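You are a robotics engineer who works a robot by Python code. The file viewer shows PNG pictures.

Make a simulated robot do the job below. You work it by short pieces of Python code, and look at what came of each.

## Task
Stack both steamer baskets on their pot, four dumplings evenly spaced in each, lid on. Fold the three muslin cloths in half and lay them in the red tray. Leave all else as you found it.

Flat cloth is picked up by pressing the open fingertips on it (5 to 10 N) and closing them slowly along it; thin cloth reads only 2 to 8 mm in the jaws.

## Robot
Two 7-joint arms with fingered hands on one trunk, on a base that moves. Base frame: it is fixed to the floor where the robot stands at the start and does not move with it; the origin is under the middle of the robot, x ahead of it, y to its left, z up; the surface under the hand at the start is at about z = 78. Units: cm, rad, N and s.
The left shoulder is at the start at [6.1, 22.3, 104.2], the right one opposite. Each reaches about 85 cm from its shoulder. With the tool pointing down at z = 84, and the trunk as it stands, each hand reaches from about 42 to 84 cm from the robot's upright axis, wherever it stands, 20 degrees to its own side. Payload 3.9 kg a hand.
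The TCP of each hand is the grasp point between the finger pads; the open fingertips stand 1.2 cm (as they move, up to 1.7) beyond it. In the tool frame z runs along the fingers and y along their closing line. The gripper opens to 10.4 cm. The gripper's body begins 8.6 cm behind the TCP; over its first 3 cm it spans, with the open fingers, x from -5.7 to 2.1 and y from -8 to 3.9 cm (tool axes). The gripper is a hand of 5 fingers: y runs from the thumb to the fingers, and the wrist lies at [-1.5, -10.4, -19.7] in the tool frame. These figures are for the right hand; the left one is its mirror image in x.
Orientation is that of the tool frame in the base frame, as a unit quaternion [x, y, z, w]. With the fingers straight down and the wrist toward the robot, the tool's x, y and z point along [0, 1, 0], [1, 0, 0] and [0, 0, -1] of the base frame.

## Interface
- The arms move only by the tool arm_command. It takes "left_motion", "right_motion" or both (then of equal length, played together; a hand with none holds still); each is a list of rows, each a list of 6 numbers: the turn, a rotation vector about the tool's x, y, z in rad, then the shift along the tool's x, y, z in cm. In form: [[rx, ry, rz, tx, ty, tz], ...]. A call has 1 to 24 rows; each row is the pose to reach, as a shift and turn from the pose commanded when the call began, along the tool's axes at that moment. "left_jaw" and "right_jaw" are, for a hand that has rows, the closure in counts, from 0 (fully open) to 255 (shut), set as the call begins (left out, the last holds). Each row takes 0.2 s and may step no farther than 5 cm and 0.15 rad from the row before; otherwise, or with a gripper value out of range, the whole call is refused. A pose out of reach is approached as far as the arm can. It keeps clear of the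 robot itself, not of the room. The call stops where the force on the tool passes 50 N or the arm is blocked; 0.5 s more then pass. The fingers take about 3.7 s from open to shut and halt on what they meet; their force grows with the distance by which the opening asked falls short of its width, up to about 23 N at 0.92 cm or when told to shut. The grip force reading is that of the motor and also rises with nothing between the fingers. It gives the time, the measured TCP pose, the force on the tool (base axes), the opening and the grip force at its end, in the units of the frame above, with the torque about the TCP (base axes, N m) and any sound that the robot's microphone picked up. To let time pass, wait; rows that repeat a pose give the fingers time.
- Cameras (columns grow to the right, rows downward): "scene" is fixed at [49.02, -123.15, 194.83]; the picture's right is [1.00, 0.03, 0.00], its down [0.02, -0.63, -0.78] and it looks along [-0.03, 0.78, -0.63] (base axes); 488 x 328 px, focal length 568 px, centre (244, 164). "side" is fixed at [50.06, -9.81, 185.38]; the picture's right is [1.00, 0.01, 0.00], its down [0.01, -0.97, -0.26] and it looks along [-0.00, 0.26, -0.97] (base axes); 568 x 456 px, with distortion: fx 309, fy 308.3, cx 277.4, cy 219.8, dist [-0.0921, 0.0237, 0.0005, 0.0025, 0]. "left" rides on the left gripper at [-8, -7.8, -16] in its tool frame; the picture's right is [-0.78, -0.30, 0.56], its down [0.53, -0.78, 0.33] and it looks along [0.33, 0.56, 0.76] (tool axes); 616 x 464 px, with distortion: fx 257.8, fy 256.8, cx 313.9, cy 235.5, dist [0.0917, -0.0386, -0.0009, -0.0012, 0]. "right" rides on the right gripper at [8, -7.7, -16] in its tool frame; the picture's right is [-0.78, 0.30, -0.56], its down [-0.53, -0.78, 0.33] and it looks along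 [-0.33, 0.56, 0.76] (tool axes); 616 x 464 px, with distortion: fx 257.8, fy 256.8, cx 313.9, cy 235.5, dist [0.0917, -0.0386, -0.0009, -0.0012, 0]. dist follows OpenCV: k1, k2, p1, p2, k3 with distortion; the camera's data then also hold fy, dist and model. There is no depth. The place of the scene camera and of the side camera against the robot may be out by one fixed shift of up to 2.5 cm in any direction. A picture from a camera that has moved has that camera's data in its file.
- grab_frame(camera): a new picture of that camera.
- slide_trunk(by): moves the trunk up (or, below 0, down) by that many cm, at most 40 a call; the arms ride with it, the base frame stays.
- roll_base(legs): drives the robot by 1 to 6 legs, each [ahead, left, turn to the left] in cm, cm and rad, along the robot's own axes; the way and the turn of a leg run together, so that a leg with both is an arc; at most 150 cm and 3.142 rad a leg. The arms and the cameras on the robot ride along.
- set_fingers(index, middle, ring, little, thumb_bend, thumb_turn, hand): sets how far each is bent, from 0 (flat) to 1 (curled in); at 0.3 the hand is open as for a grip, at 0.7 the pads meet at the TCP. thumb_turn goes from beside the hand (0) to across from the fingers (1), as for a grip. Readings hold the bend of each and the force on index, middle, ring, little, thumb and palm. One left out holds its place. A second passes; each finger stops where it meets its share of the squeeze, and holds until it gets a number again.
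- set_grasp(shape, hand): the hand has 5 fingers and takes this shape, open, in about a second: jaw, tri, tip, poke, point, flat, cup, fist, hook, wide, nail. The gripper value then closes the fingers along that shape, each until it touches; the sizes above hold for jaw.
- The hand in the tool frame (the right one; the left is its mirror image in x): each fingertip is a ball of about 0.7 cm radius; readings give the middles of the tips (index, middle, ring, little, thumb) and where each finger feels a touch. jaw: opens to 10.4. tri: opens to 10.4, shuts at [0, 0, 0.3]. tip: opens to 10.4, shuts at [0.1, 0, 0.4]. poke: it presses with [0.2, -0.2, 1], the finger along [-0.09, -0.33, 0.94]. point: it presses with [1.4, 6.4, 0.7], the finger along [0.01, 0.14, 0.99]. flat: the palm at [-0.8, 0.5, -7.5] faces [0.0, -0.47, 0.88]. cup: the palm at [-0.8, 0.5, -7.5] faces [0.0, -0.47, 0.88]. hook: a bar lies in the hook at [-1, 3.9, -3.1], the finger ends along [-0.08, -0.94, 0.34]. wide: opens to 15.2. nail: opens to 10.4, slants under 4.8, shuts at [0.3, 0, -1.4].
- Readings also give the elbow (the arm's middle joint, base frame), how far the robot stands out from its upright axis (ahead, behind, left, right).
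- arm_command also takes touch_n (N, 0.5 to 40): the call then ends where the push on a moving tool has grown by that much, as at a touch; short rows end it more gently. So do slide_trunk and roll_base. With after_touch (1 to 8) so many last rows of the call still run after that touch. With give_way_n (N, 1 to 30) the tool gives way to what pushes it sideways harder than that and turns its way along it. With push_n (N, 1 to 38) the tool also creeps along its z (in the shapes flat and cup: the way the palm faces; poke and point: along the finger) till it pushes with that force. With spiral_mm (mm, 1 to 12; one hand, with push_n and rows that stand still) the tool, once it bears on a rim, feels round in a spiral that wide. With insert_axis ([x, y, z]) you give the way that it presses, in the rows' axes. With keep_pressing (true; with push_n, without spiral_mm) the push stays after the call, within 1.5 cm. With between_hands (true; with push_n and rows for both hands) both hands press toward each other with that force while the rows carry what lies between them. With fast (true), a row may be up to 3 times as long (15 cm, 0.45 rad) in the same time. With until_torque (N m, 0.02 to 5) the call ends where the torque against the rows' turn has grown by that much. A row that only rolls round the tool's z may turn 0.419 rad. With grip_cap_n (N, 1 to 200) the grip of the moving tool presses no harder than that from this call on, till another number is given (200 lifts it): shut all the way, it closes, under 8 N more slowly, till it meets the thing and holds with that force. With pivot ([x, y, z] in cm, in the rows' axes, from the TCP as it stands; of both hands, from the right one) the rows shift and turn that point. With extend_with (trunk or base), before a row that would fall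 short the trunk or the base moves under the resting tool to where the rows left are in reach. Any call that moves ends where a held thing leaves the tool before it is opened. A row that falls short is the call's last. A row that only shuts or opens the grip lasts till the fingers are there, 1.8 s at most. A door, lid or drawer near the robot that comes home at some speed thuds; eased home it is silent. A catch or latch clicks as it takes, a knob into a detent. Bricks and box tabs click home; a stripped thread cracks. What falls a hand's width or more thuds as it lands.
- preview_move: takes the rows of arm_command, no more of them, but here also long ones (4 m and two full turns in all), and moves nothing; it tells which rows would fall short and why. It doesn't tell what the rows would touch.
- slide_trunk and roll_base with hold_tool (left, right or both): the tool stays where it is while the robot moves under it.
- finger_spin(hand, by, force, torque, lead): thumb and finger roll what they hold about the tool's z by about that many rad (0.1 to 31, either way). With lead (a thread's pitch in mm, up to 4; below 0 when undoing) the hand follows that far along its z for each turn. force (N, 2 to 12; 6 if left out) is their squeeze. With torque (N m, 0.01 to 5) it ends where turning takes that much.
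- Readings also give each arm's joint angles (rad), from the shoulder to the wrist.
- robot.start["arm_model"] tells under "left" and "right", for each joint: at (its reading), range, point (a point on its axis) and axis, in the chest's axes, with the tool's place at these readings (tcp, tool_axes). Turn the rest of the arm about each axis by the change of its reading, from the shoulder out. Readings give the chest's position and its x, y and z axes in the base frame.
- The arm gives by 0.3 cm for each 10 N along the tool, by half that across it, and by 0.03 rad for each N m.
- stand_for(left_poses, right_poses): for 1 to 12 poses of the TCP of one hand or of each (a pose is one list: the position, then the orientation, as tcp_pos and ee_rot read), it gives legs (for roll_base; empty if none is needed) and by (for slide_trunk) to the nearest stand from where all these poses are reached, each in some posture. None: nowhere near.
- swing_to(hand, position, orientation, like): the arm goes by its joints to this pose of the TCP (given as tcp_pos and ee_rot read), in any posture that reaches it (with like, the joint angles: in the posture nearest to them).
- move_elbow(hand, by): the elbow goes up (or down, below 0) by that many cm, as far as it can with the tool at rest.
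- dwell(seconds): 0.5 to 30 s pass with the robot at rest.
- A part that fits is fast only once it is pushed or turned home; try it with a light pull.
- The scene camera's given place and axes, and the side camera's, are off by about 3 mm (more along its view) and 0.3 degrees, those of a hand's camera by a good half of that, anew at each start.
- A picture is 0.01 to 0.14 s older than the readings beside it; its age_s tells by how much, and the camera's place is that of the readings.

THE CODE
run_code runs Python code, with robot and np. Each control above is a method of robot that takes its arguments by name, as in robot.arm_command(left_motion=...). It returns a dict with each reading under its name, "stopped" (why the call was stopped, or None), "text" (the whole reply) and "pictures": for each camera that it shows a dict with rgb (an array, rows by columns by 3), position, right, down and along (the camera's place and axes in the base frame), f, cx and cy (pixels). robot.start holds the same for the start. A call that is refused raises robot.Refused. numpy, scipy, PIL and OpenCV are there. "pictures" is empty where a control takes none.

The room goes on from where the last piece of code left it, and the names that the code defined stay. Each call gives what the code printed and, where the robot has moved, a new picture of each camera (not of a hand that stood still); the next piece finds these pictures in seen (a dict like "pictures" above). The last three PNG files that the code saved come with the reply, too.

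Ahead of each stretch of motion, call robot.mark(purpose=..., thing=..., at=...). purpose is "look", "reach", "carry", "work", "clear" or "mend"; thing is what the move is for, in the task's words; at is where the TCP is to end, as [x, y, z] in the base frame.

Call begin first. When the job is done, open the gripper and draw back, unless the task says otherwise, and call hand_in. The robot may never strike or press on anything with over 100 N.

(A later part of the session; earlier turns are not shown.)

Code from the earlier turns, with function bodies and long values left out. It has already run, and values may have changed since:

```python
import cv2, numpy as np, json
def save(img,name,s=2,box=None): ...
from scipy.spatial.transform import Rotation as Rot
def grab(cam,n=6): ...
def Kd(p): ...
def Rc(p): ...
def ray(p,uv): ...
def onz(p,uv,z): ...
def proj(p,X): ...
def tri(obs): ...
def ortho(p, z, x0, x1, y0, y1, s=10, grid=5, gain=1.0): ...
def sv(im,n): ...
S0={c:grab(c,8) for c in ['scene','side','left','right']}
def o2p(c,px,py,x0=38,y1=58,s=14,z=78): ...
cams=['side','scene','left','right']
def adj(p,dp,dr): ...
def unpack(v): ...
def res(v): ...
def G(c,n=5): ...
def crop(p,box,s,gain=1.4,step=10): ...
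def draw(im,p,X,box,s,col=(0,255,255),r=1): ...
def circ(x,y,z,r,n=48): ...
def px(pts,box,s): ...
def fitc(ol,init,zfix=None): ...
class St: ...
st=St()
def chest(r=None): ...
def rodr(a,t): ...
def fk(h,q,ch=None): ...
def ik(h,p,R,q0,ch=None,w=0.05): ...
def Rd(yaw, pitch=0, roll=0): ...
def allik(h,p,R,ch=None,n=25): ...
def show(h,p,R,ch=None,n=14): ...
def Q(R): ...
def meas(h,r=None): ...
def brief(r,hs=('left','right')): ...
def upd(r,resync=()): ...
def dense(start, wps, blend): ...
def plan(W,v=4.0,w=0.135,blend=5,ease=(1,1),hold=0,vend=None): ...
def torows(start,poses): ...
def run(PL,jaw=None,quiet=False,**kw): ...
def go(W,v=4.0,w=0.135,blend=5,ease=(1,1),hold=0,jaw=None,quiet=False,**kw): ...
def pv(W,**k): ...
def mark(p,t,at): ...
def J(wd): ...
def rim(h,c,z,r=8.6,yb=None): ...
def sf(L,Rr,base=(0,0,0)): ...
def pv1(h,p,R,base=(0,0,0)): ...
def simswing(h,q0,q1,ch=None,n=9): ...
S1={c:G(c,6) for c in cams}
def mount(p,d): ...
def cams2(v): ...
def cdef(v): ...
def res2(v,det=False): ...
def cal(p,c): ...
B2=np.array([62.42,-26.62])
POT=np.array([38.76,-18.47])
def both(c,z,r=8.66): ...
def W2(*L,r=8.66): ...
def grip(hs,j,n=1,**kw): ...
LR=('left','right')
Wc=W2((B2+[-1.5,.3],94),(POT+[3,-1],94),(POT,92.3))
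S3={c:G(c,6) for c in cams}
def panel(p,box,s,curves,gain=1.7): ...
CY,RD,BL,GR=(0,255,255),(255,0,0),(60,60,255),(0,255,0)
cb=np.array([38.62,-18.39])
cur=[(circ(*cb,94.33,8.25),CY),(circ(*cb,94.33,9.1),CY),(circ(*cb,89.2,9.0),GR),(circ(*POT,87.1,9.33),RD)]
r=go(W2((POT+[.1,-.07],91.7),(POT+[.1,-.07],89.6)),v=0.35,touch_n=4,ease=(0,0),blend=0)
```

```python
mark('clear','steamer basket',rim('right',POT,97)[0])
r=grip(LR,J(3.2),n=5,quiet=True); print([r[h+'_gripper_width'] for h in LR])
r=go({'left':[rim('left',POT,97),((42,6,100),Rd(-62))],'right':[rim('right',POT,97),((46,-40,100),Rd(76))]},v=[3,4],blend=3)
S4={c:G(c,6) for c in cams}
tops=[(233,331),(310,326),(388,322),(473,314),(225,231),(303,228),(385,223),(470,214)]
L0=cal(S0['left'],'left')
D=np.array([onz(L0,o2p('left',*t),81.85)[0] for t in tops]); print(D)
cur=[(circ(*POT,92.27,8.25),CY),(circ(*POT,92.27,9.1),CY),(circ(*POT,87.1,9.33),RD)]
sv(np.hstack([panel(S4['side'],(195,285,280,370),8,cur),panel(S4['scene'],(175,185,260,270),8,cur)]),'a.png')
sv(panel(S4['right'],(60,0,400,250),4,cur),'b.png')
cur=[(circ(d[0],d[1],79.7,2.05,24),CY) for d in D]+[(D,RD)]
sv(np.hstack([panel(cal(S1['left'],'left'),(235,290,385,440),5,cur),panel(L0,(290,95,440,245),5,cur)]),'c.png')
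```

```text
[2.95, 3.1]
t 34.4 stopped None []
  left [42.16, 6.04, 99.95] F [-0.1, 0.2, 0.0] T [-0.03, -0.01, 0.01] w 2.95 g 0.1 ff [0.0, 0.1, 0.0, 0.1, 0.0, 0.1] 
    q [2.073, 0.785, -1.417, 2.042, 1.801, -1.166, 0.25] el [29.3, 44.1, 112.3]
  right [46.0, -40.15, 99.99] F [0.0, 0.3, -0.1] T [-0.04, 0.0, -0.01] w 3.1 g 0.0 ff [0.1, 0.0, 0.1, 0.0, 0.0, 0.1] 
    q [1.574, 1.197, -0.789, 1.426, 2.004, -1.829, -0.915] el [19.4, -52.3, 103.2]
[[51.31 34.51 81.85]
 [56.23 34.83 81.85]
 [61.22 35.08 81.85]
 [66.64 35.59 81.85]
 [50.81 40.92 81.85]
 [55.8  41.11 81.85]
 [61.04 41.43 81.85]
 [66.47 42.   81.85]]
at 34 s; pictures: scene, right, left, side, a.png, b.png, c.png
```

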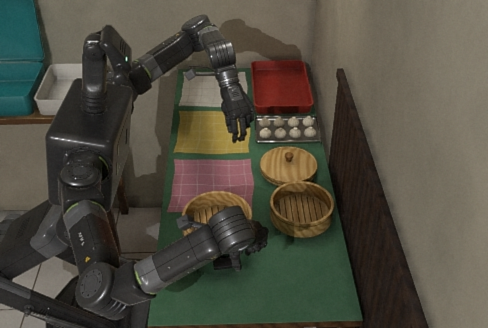

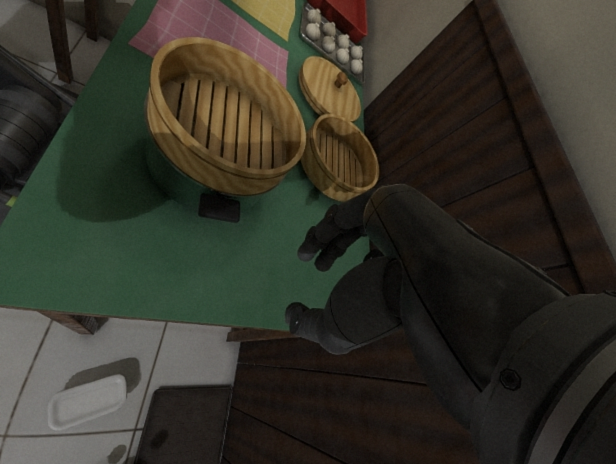

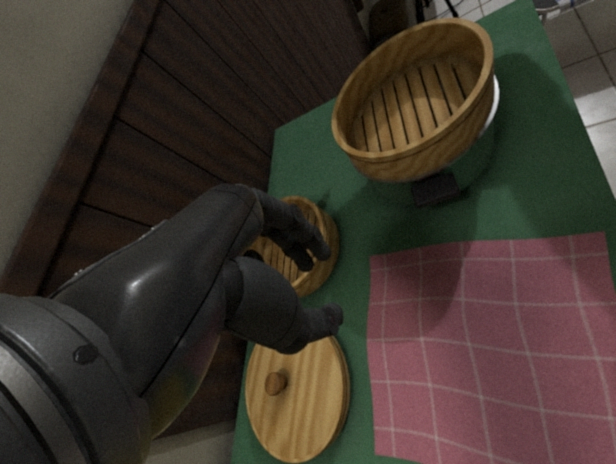

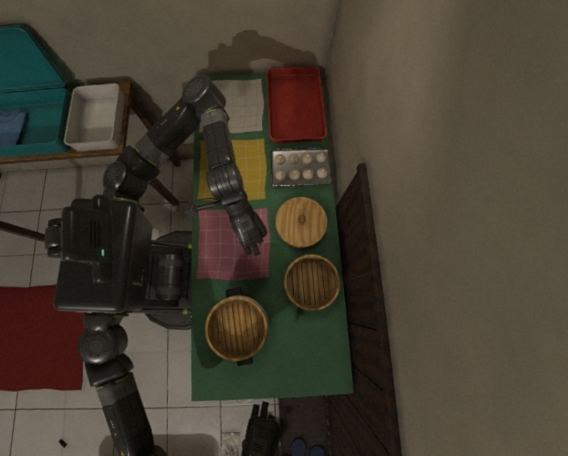

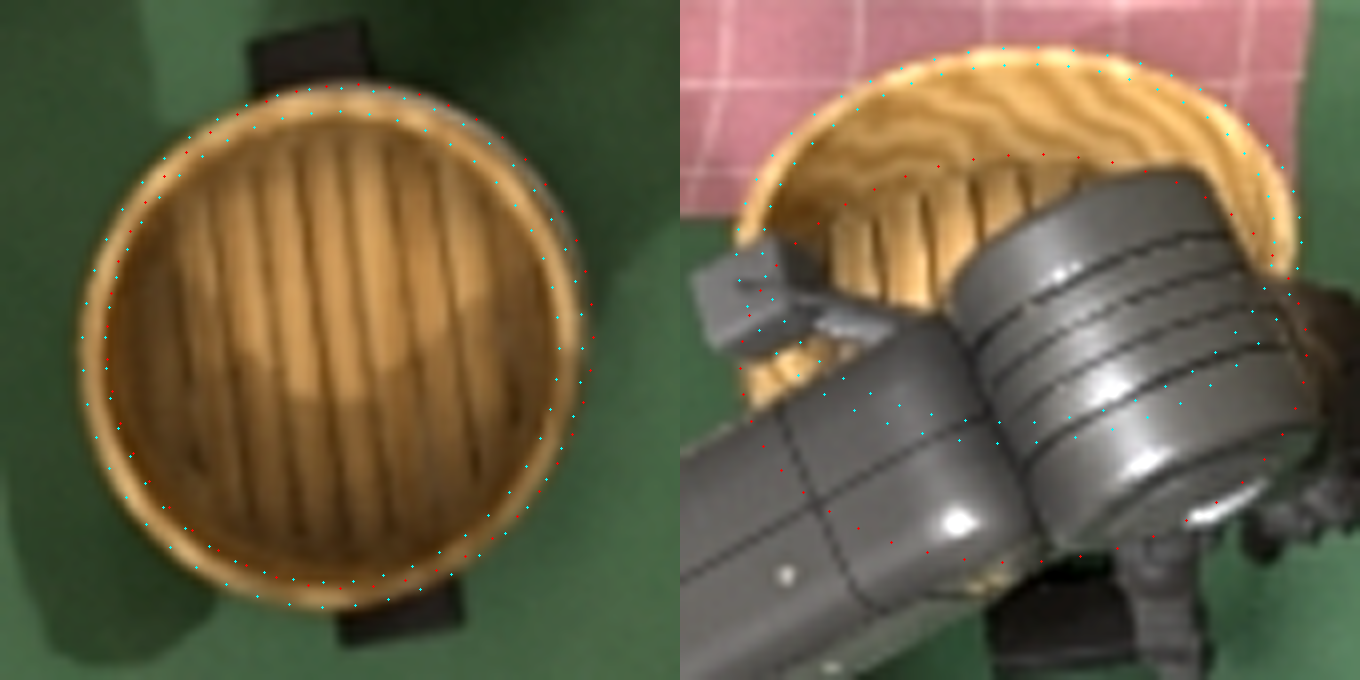

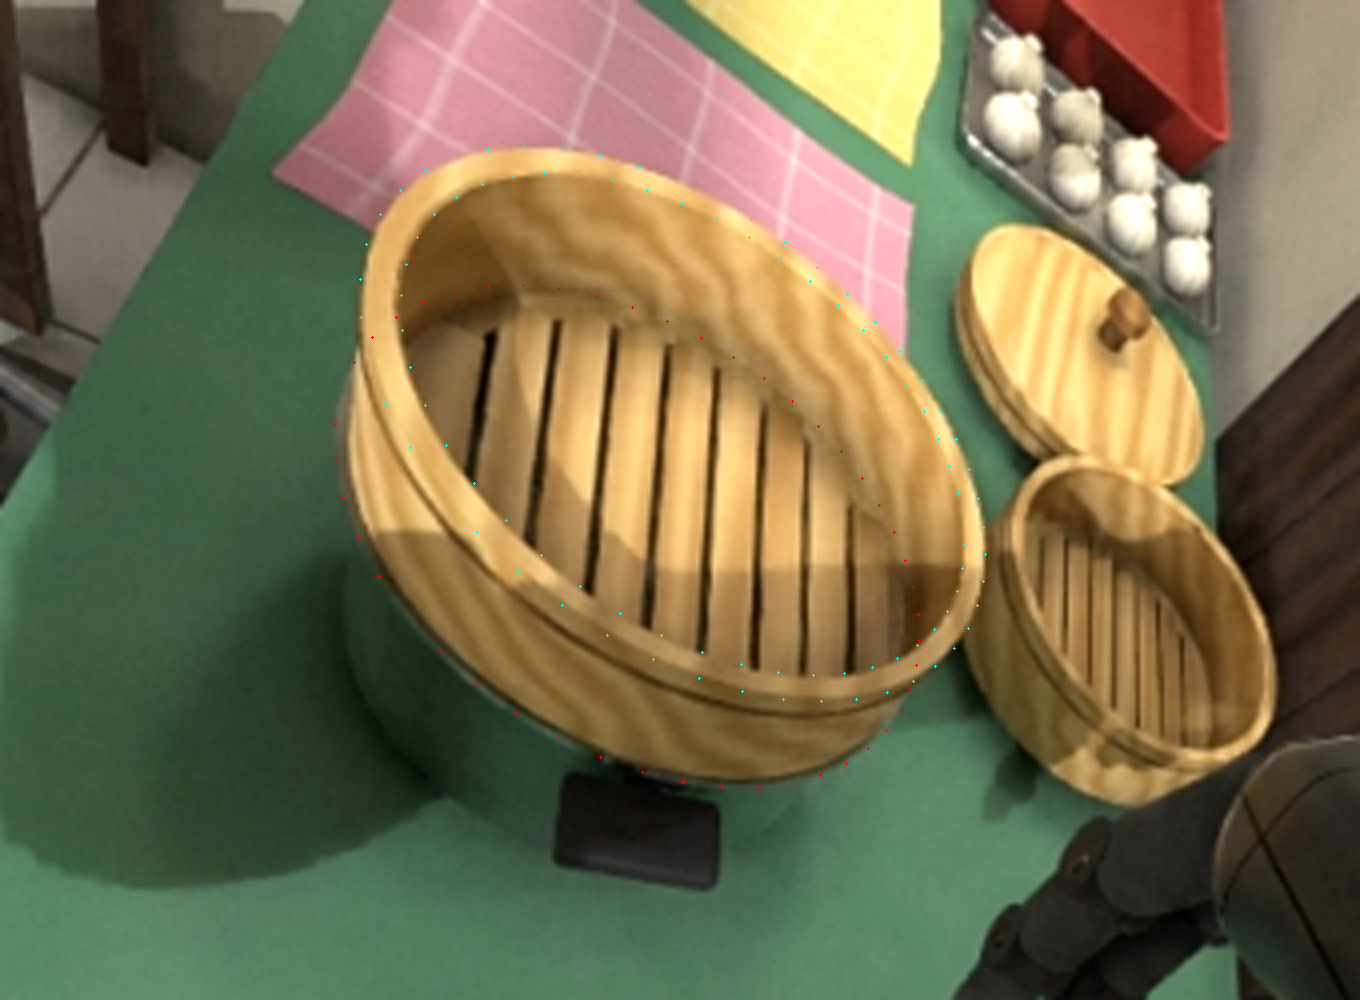

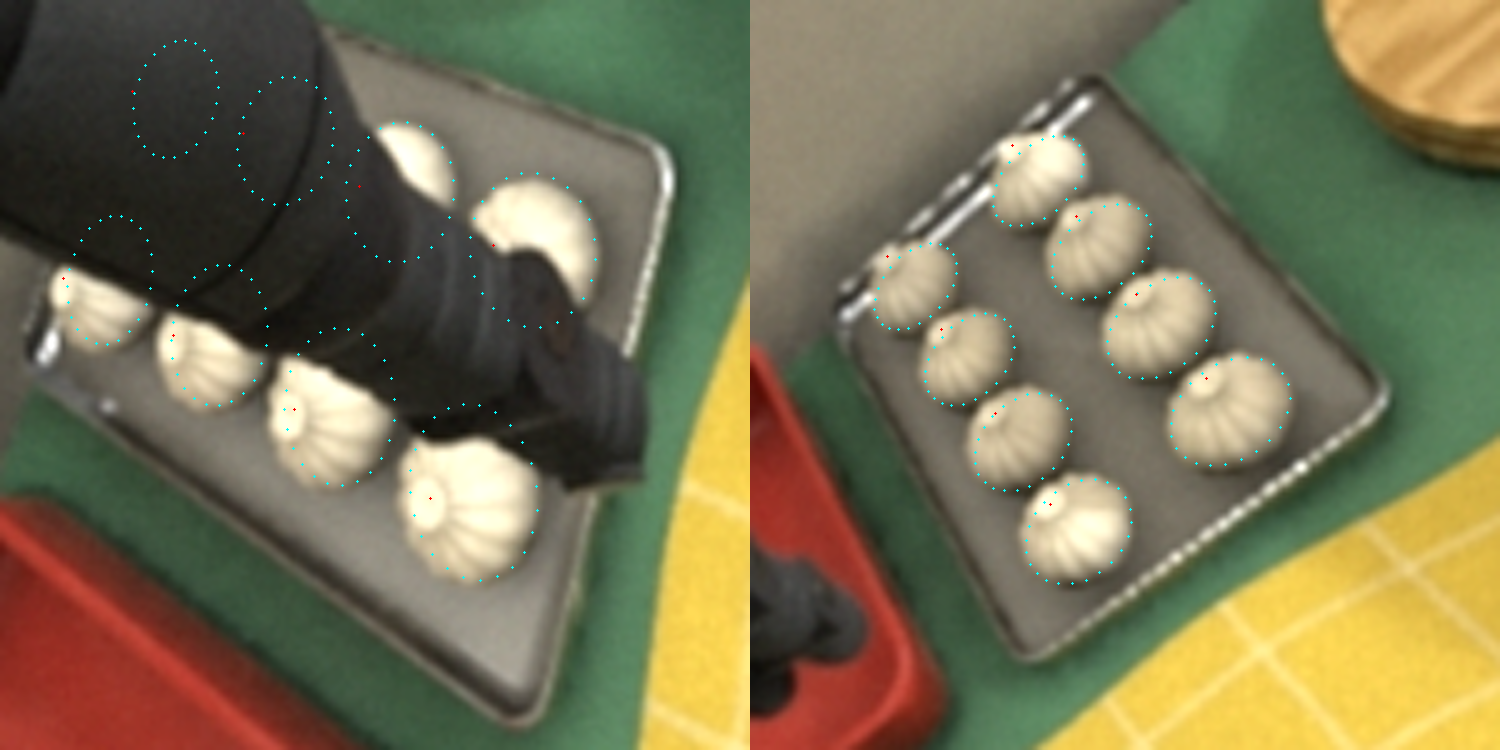

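```python
for z in (87.5,88,88.5): print(z,np.linalg.norm(onz(S4['right'],px([(520,298),(640,318),(800,425),(900,540)],(60,0),4),z)[:,:2]-POT,axis=1))
print('roll test',Rd(0,0,15)[:,0],Rd(0,0,-15)[:,0])
def RL(yaw,roll=12):
    R=Rd(yaw,0,roll)
    return R if R[2,0]>0 else Rd(yaw,0,-roll)   # little-finger side up (left hand)
mark('reach','dumpling',(*D[0][:2],80.2))
r=upd(robot.set_grasp(shape='tip',hand='left')); print(r['left_fingertips'],r['left_bend'],r['left_gripper_width'])
r=go({'left':[((50,30,93),RL(-47)),((*D[0][:2],85.5),RL(-45))]},v=[4,3],jaw=J(5.2),blend=6,hold=1)
print(r['left_fingertips'],r['left_bend'])
```

```text
87.5 [8.51 8.49 8.13 9.1 ]
88 [8.09 7.91 7.52 8.65]
88.5 [7.7  7.35 6.92 8.21]
roll test [0.   0.97 0.26] [ 0.    0.97 -0.26]
[[-0.07, 5.8, 0.32], [0.85, -0.37, -4.32], [2.56, -0.71, -5.52], [3.62, -0.76, -6.26], [0.04, -5.88, 0.23]] [0.3, 0.91, 0.95, 0.96, 0.35, 0.98] 9.72
t 39.0 stopped None []
  left [51.68, 34.45, 85.41] F [-0.1, 0.2, 0.0] T [-0.05, -0.03, 0.01] w 5.15 g 0.1 ff [0.0, 0.1, 0.0, 0.0, 0.0, 0.0] 
    q [1.73, 1.347, -1.522, 1.885, 1.562, -0.923, -0.321] el [15.3, 53.8, 104.2]
[[0.04, 3.23, 0.41], [0.91, -0.43, -4.8], [2.56, -0.71, -5.52], [3.71, -0.92, -6.05], [0.1, -3.4, 0.35]] [0.49, 0.93, 0.95, 0.96, 0.51, 1.0]
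at 39 s; pictures: scene, left, side
```

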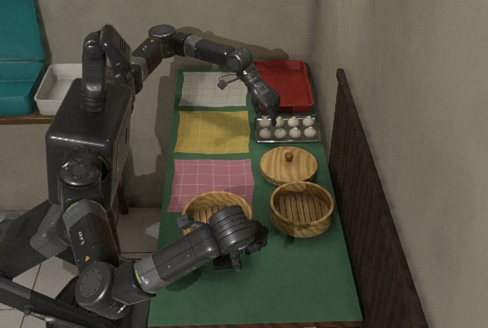

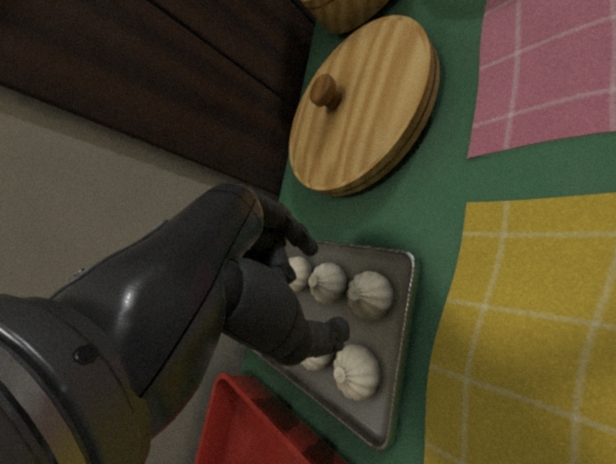

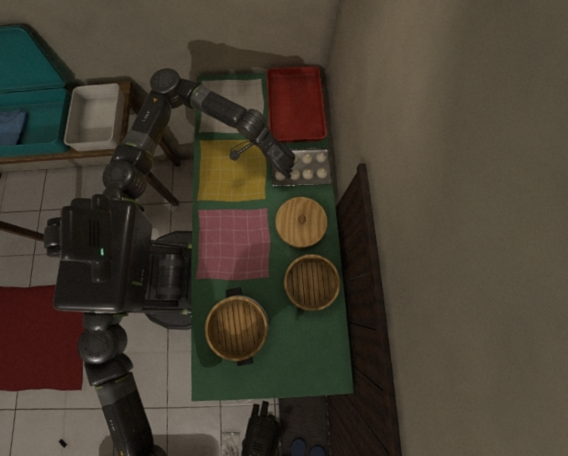

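```python
import re,ast
def pvtips(h,row):
    t=robot.preview_move(**{h+'_motion':[row]})['text']
    return np.array(ast.literal_eval(re.search(r'\(base frame\): (\[\[.*\]\])',t).group(1)))
def sync(h,pr=False):
    a=pvtips(h,[0.]*6); ex=(pvtips(h,[0,0,0,150.,0,0])-a).mean(0); ey=(pvtips(h,[0,0,0,0,150.,0])-a).mean(0)
    ex/=np.linalg.norm(ex); ey/=np.linalg.norm(ey); R=Rot.from_matrix(np.array([ex,ey,np.cross(ex,ey)]).T).as_matrix()
    b=pvtips(h,[0,0,np.pi,0,0,0]); c=pvtips(h,[np.pi,0,0,0,0,0]); d=pvtips(h,[0,np.pi,0,0,0,0])
    p=(a+b+c+d).mean(0)/4
    if pr: print('sync',h,p,p-st.cmd[h][0],Rot.from_matrix(R@st.cmd[h][1].T).as_rotvec()*57.3,'meas-cmd',meas(h)[0]-p)
    st.cmd[h]=(p,R)
sync('left',True); sync('right',True)
L5=G('left')
cur=[(circ(d[0],d[1],79.7,2.0,24),CY) for d in D]+[(D,RD)]
sv(panel(L5,(230,180,440,460),4.5,cur,2.0),'a.png')
```

```text
sync left [51.64 34.49 85.39] [ 0.33 -0.02 -0.11] [-0.08 -0.05 -0.27] meas-cmd [ 0.04 -0.04  0.02]
sync right [ 46.01 -40.08 100.  ] [ 0.01 -0.08  0.  ] [ 0.   -0.32  0.02] meas-cmd [-0.01  0.05  0.02]
at 39 s; pictures: scene, side, a.png
```

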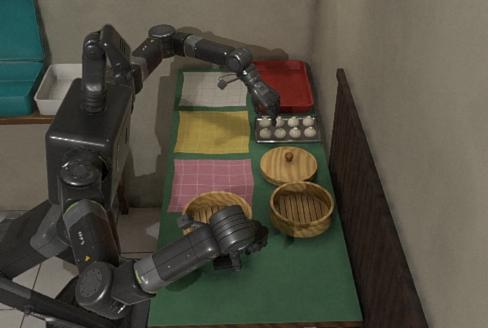

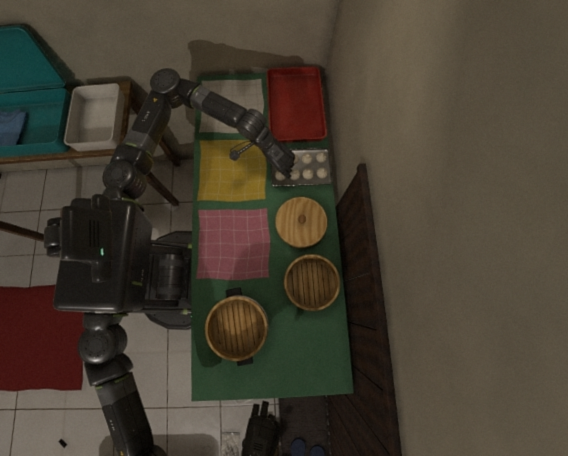

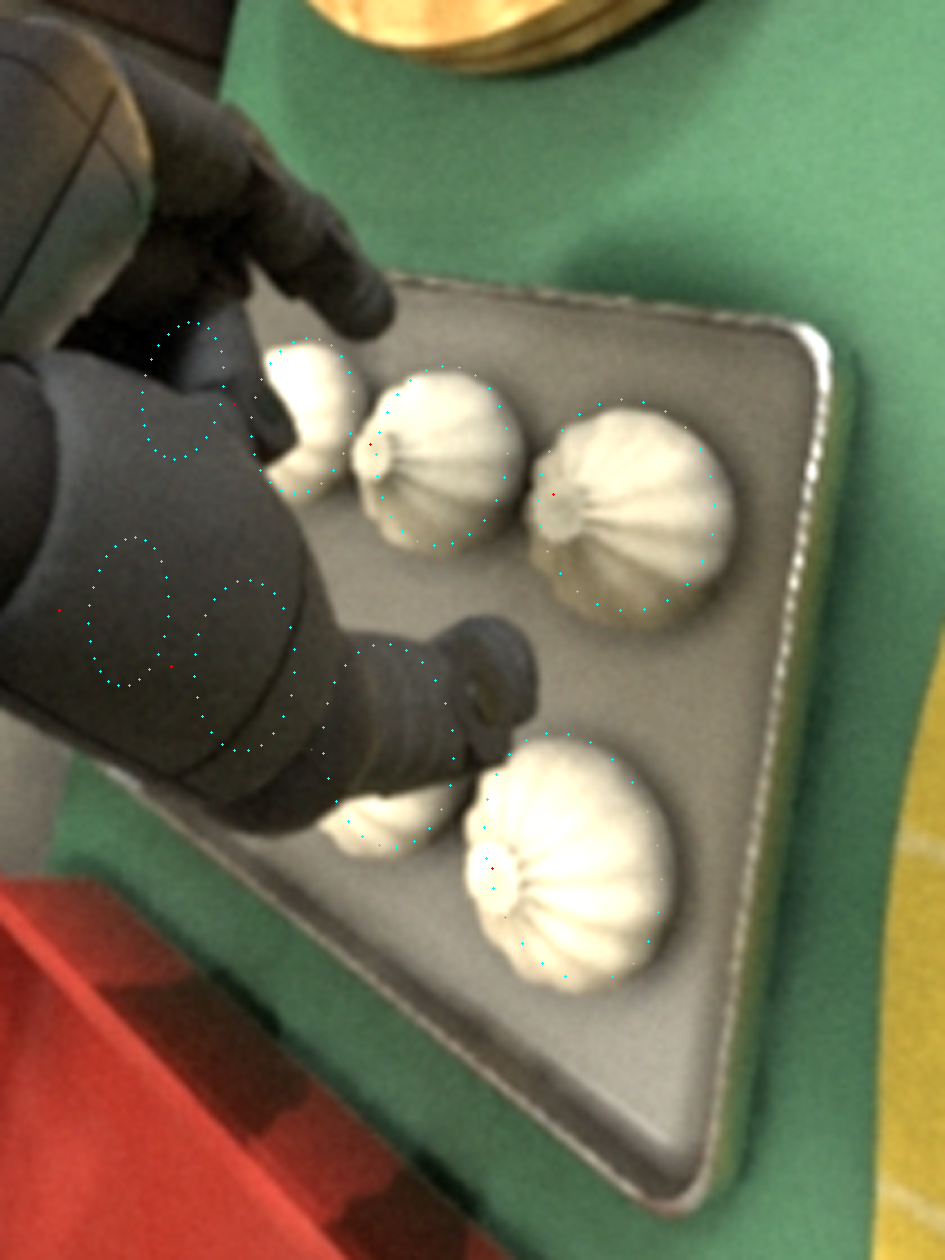

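```python
bb=(230,180,440,460)
T=[]
for i,uv in[(0,(560,513)),(1,(373,458)),(4,(492,878))]:
    x,e=tri([(L5,px([uv],bb,4.5)[0]),(L0,o2p('left',*tops[i]))]); print(i,x,e,onz(L5,px([uv],bb,4.5),81.85)[0]-D[i]); T.append(onz(L5,px([uv],bb,4.5),81.85)[0]-D[i])
print(fitc([(L5,px([(735,510),(690,425),(625,408),(690,605),(630,628),(570,605)],bb,4.5))],[51,34.5,79.7,2],79.7))
print('tray rim',onz(L5,px([(400,272),(790,320),(825,360),(700,1190),(650,1200),(100,770)],bb,4.5),79.6))
D=D+np.mean(T,0)*[1,1,0]; D[3,:2]=[66.45,35.75]; D[7,:2]=[66.27,42.1]; D[2,:2]=[61.22,35.25]; print(D)
_run=run
def run(PL,jaw=None,quiet=False,**kw):
    r=_run(PL,jaw,quiet,**kw)
    if r['stopped'] or 'push_n' in kw or any(np.linalg.norm(meas(h)[0]-st.cmd[h][0])>.2 for h in PL):
        for h in PL: sync(h)
    return r
ZG=80.15
r=go({'left':[((*D[0][:2],82.5),RL(-45)),((*D[0][:2],ZG),RL(-45))]},v=[1.5,1],touch_n=3,blend=1)
if not r['stopped']:
    r=grip(['left'],255,n=4,grip_cap_n=4); print(r['left_fingertips'],r.get('left_touch'))
```

```text
0 [49.66 34.49 83.82] [array([-0.5,  0.1]), array([0.2, 0.1])] [-0.25  0.28  0.  ]
1 [54.81 34.84 83.2 ] [array([-0.9, -0.5]), array([0.2, 0.6])] [-0.18  0.26  0.  ]
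4 [50.43 40.84 82.31] [array([-0., -0.]), array([0., 0.])] [-0.05  0.15  0.  ]
(array([51.08, 34.67, 79.7 ,  2.12]), np.float64(0.10319073098388465))
tray rim [[58.97 30.95 79.6 ]
 [48.8  30.4  79.6 ]
 [48.01 30.99 79.6 ]
 [47.21 44.37 79.6 ]
 [47.98 45.07 79.6 ]
 [65.89 46.24 79.6 ]]
[[51.15 34.73 81.85]
 [56.07 35.05 81.85]
 [61.22 35.25 81.85]
 [66.45 35.75 81.85]
 [50.64 41.15 81.85]
 [55.64 41.34 81.85]
 [60.88 41.66 81.85]
 [66.27 42.1  81.85]]
t 41.5 stopped None []
  left [51.13, 34.67, 80.22] F [-0.2, 0.4, 0.2] T [-0.06, -0.01, 0.01] w 5.15 g 0.0 ff [0.0, 0.1, 0.0, 0.1, 0.0, 0.0] 
    q [1.705, 1.36, -1.655, 1.895, 1.496, -0.777, -0.3] el [14.9, 53.9, 103.6]
t 43.2 stopped None []
  left [51.11, 34.67, 80.23] F [-0.3, 0.3, 0.5] T [-0.05, -0.01, 0.02] w 3.48 g 3.3 ff [3.0, 0.0, 0.0, 0.1, 2.9, 0.0] 
    q [1.705, 1.36, -1.655, 1.897, 1.496, -0.777, -0.3] el [14.9, 53.9, 103.6]
[[0.01, 2.41, 0.39], [0.9, -0.46, -5.31], [2.56, -0.77, -6.08], [3.71, -0.73, -6.63], [0.01, -2.65, 0.31]] [[0.13, 1.86, 0.56], None, None, None, [0.15, -2.06, 0.53]]
at 43 s; pictures: scene, left, side
```

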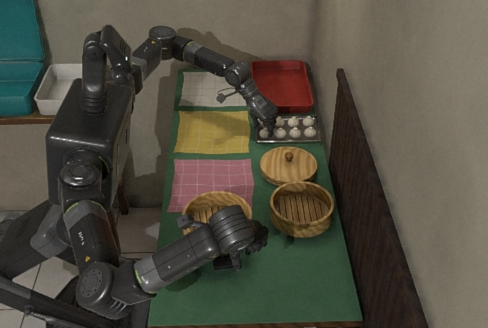

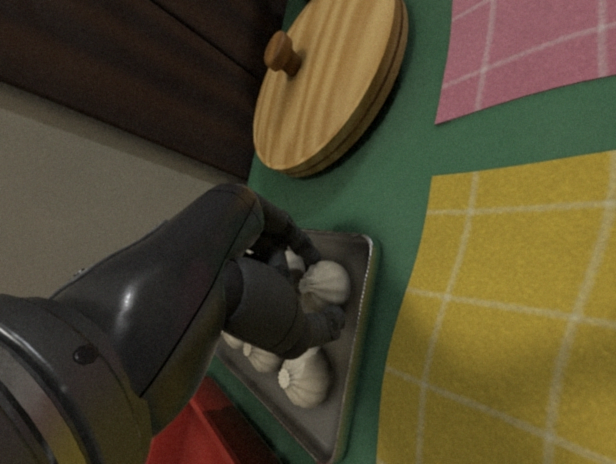

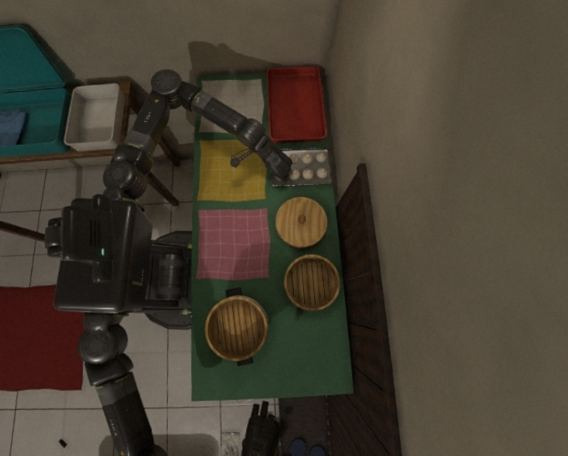

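```python
RD_=4.4
SL=[(60,-30),(240,-30),(-30,-120),(150,-120)]
def slot(k): a=np.radians(SL[k][0]); return POT+RD_*np.array([np.cos(a),np.sin(a)]),RL(SL[k][1])
def carry(k,dz=0,zf=89.55):
    c,R=slot(k); p=st.cmd['left'][0]; yw=SL[k][1]
    W={'left':[((p[0]-.5,p[1],88),RL(-45)),((c[0]+2,c[1]+12,98+dz),RL(yw*.85-45*.15)),((*c,97.5+dz),R),((*c,zf+1.3+dz),R)]}
    mark('carry','dumpling',(*c,zf+dz))
    return go(W,v=[2.5,4.5,3.5,2],blend=4,quiet=True)
r=carry(0); brief(r,['left']); print(r['left_fingertips'],r.get('left_touch'))
L6,R6=G('left'),G('right')
c,_=slot(0); cur=[(circ(*c,89.0,2.1,24),CY),(circ(*POT,92.27,8.25),RD)]
sv(np.hstack([panel(L6,(230,150,480,400),3,cur),panel(R6,(120,0,370,250),3,cur)]),'a.png')
```

```text
t 48.4 stopped None []
  left [40.97, -14.61, 90.83] F [-0.1, 0.2, -0.5] T [-0.05, -0.04, 0.01] w 3.45 g 3.9 ff [3.5, 0.1, 0.1, 0.0, 3.4, 0.0] 
    q [2.056, -0.07, -1.609, 1.813, 1.176, -1.489, 1.335] el [37.2, 18.0, 113.9]
[[0.01, 2.41, 0.39], [0.91, -0.32, -5.48], [2.51, -0.59, -6.16], [3.73, -0.72, -6.75], [0.01, -2.65, 0.31]] [[0.14, 1.89, 0.61], None, None, None, [0.06, -1.99, 0.53]]
at 48 s; pictures: scene, left, side, a.png
```

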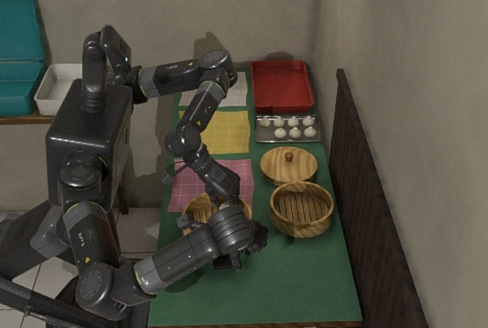

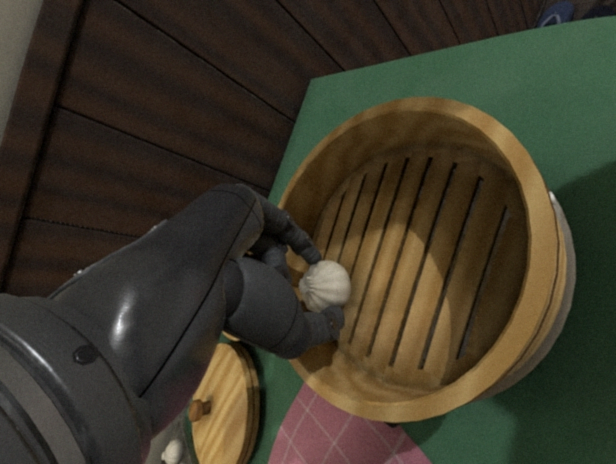

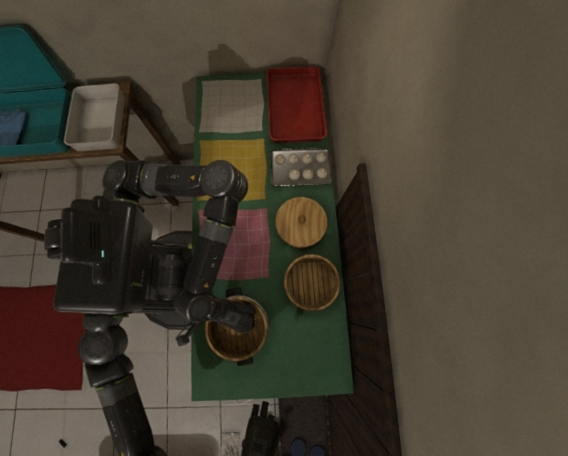

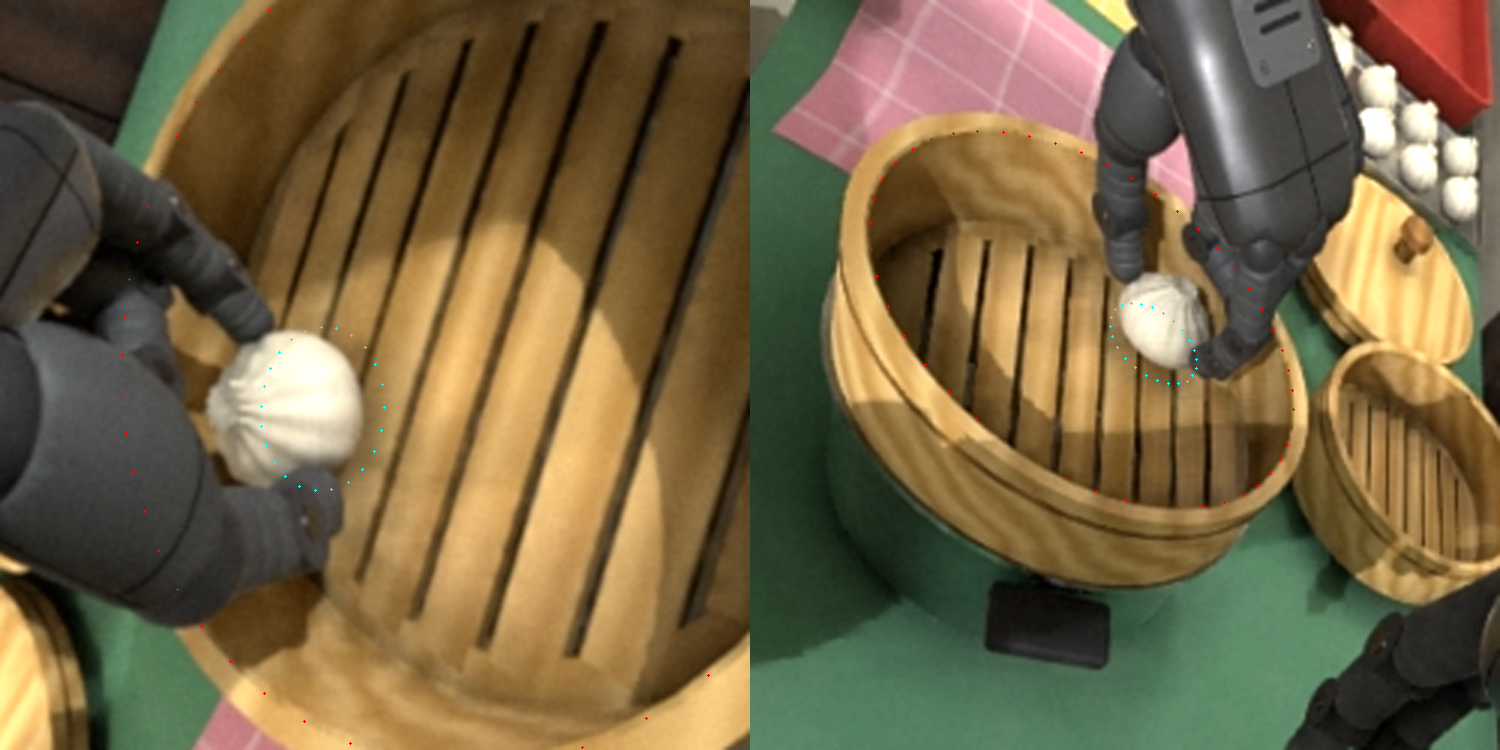

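```python
c,R=slot(0)
r=go({'left':[((*c,89.1),R)]},v=0.25,touch_n=1.5,ease=(0,0)); print(r['left_fingertips'],r.get('left_touch'))
```

```text
t 49.7 stopped stopped in row 4 (left hand): the force on the tool changed by as much as was asked; the commanded pose now lies on the row's line, as far along as the tool got []
  left [40.98, -14.62, 90.32] F [-0.3, 0.1, 0.7] T [-0.05, -0.03, 0.01] w 2.86 g 3.2 ff [1.5, 0.0, 0.1, 0.0, 1.5, 0.1] 
    q [2.046, -0.072, -1.616, 1.815, 1.166, -1.485, 1.34] el [37.3, 18.0, 113.6]
[[-0.01, 2.05, 0.35], [0.92, -0.27, -5.39], [2.6, -0.65, -6.09], [3.58, -0.67, -6.72], [0.01, -2.09, 0.29]] [[0.07, 1.52, 0.63], None, None, None, [-0.02, -1.59, 0.76]]
at 50 s; pictures: scene, left, side
```

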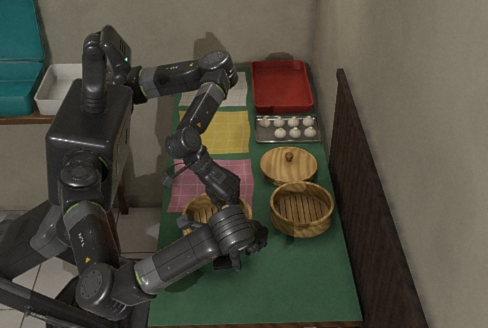

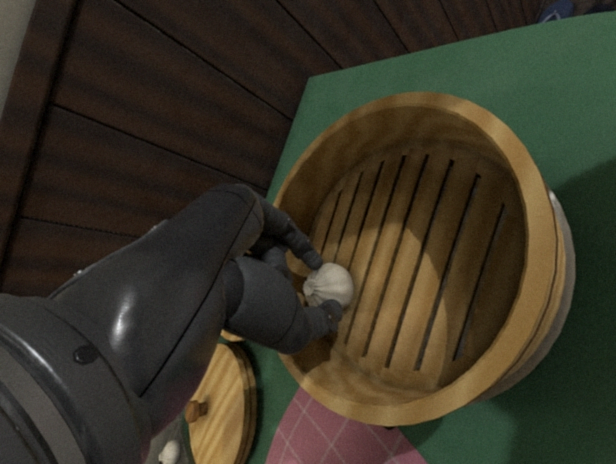

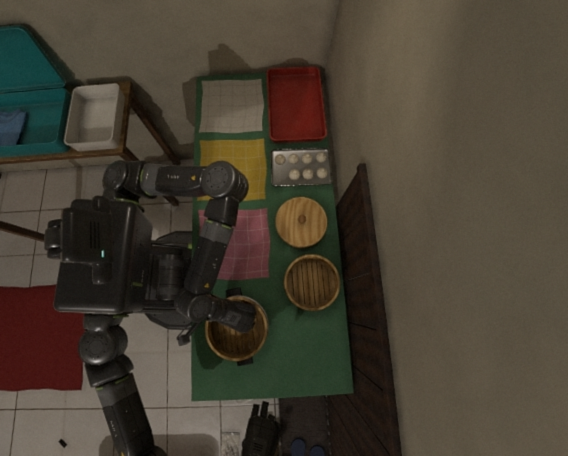

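```python
def leave(k,nxt,dz=0,zpre=84.0):
    c,R=slot(k); yw=SL[k][1]
    mark('clear','dumpling',(*c,97+dz))
    r=grip(['left'],J(5.2),n=3,quiet=True); print('open',r['left_gripper_width'])
    if nxt is None: return r
    d=D[nxt]; mark('reach','dumpling',(*d[:2],ZG))
    return go({'left':[((*c,98+dz),R),((c[0]+3,c[1]+13,98+dz),RL(yw*.8-45*.2)),((d[0]-1,d[1]-2,90),RL(-45)),((*d[:2],zpre),RL(-45))]},v=[3,4,4.5,2.5],blend=4,quiet=True)
r=leave(0,1); brief(r,['left'])
L7,R7,D7=G('left'),G('right'),G('side')
cur=[(circ(d[0],d[1],79.6,2.1,24),CY) for d in D[1:]]+[(D[1:],RD)]
sv(panel(L7,(230,180,440,460),4,cur,2.0),'a.png')
cur=[(circ(*slot(k)[0],88.9,2.1,24),CY) for k in range(4)]+[(circ(*POT,92.27,8.25),RD)]
sv(np.hstack([panel(D7,(195,285,280,370),8,cur),panel(R7,(140,20,310,190),4,cur)]),'b.png')
```

```text
open 5.17
t 56.4 stopped None []
  left [56.11, 35.04, 84.04] F [-0.1, 0.3, 0.0] T [-0.06, -0.02, 0.0] w 5.17 g 0.1 ff [0.0, 0.0, 0.0, 0.0, 0.1, 0.0] 
    q [1.705, 1.232, -1.529, 1.703, 1.595, -0.897, -0.401] el [18.79, 52.61, 103.7]
at 56 s; pictures: scene, left, side, a.png, b.png
```

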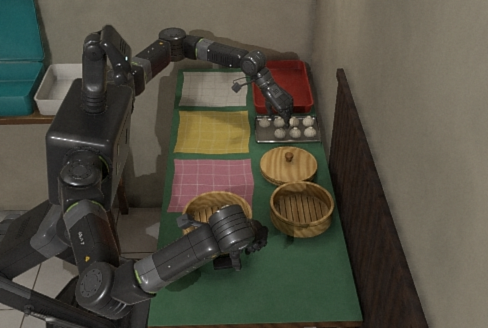

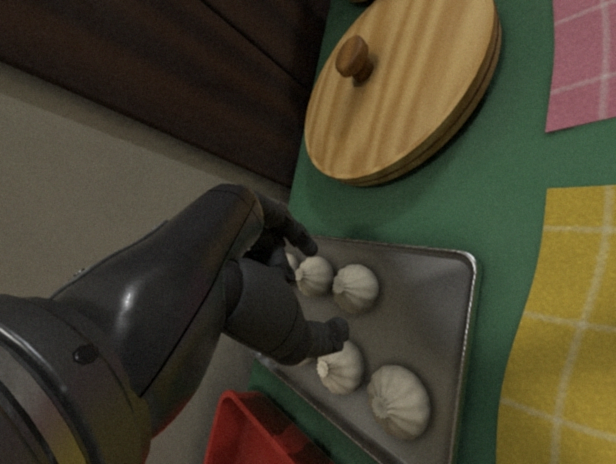

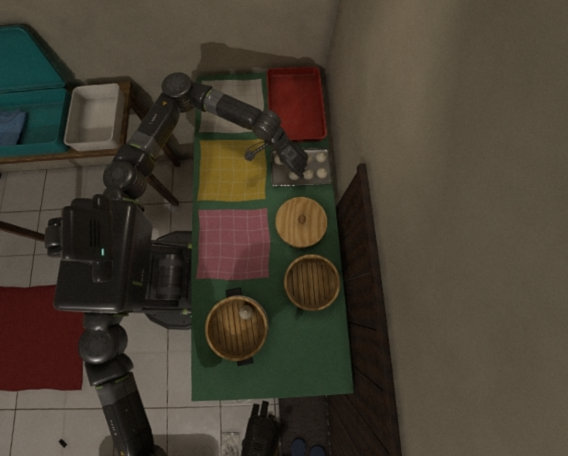

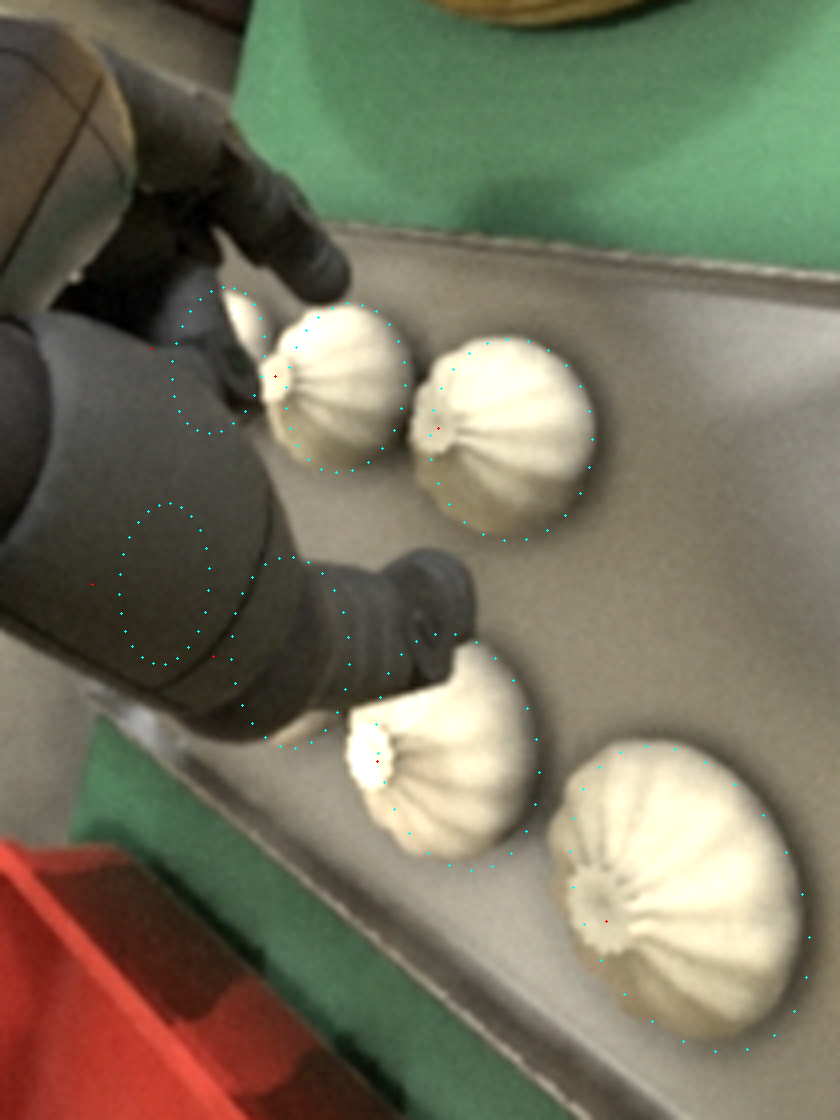

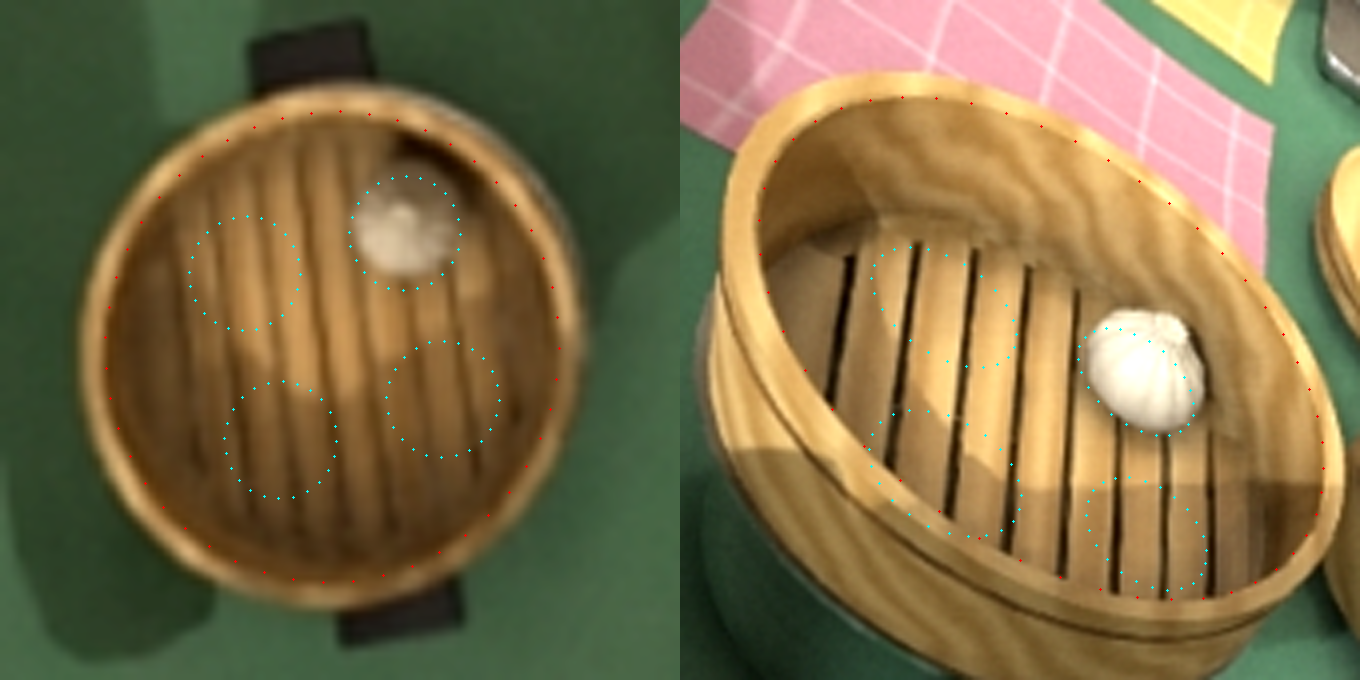

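```python
x,e=tri([(D7,px([(403,218)],(195,285),8)[0]),(R7,px([(488,325)],(140,20),4)[0])]); print(x,e,x[:2]-POT)
ZG=79.65
def pick(i,z=None,yaw=-45):
    r=go({'left':[((*D[i][:2],81.3),RL(yaw)),((*D[i][:2],z or ZG),RL(yaw))]},v=[1.2,.5],touch_n=2.5,blend=0,ease=(0,1),quiet=True)
    print('down',r['left_tcp_pos'],r['left_contact_force'],r['left_finger forces'],r.get('left_touch'),r['stopped'])
    return r
def pinch():
    r=grip(['left'],255,n=4,grip_cap_n=4,quiet=True); print('pinch w',r['left_gripper_width'],r['left_finger forces'],r['left_contact_force'],r['left_fingertips'][0],r['left_fingertips'][4],r.get('left_touch')); return r
r=pick(1)
if not r['stopped'] or r['left_tcp_pos'][2]<80: r=pinch()
```

```text
[ 41.07 -14.03  91.08] [array([-0.1, -0. ]), array([0.3, 0.2])] [2.31 4.44]
down [56.08, 35.04, 79.7] [-0.1, 0.4, 0.0] [0.0, 0.0, 0.1, 0.0, 0.0, 0.0] None None
pinch w 3.65 [3.6, 0.0, 0.1, 0.0, 3.5, 0.1] [0.1, 0.3, 0.3] [-0.16, 2.5, 0.45] [0.02, -2.61, 0.33] [[0.06, 2.04, 0.39], None, None, None, [0.21, -2.03, 0.27]]
at 61 s; pictures: scene, left, side
```

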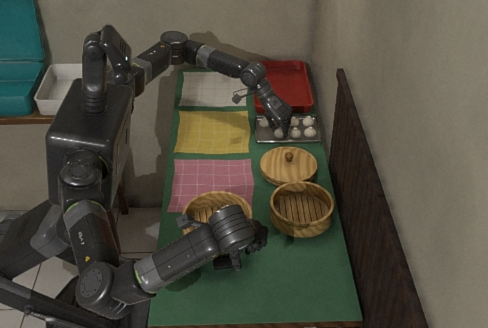

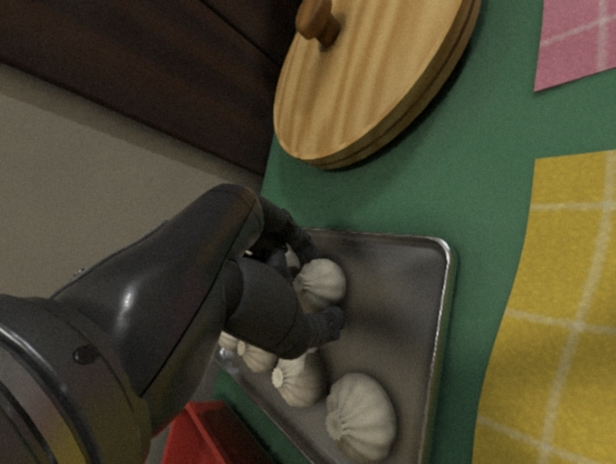

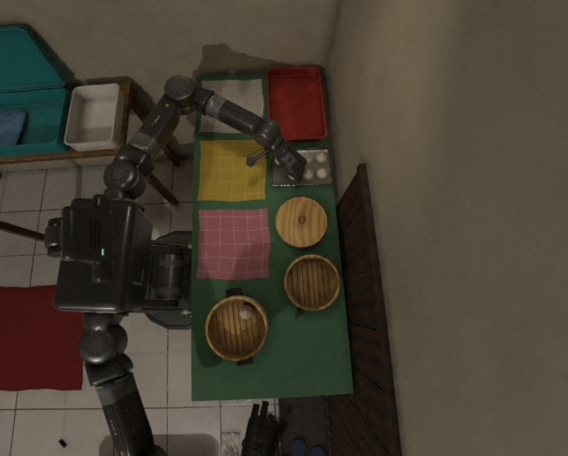

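```python
L8=G('left'); p,R=meas('left')
tips=np.array(st.r['left_fingertips'])[[0,4]]@R.T+p; print(tips)
cur=[(circ(D[1][0],D[1][1],79.5,2.1,36),CY),(D[1:2],RD),(tips,GR),(np.array([x for x in st.r['left_touch'] if x is not None])@R.T+p,BL)]
im=panel(L8,(260,220,380,360),8,cur,2.2); draw(im,L8,tips,(260,220),8,GR,3); sv(im,'a.png')
```

```text
[[57.82 33.22 79.25]
 [54.32 36.95 79.4 ]]
at 61 s; pictures: a.png
```

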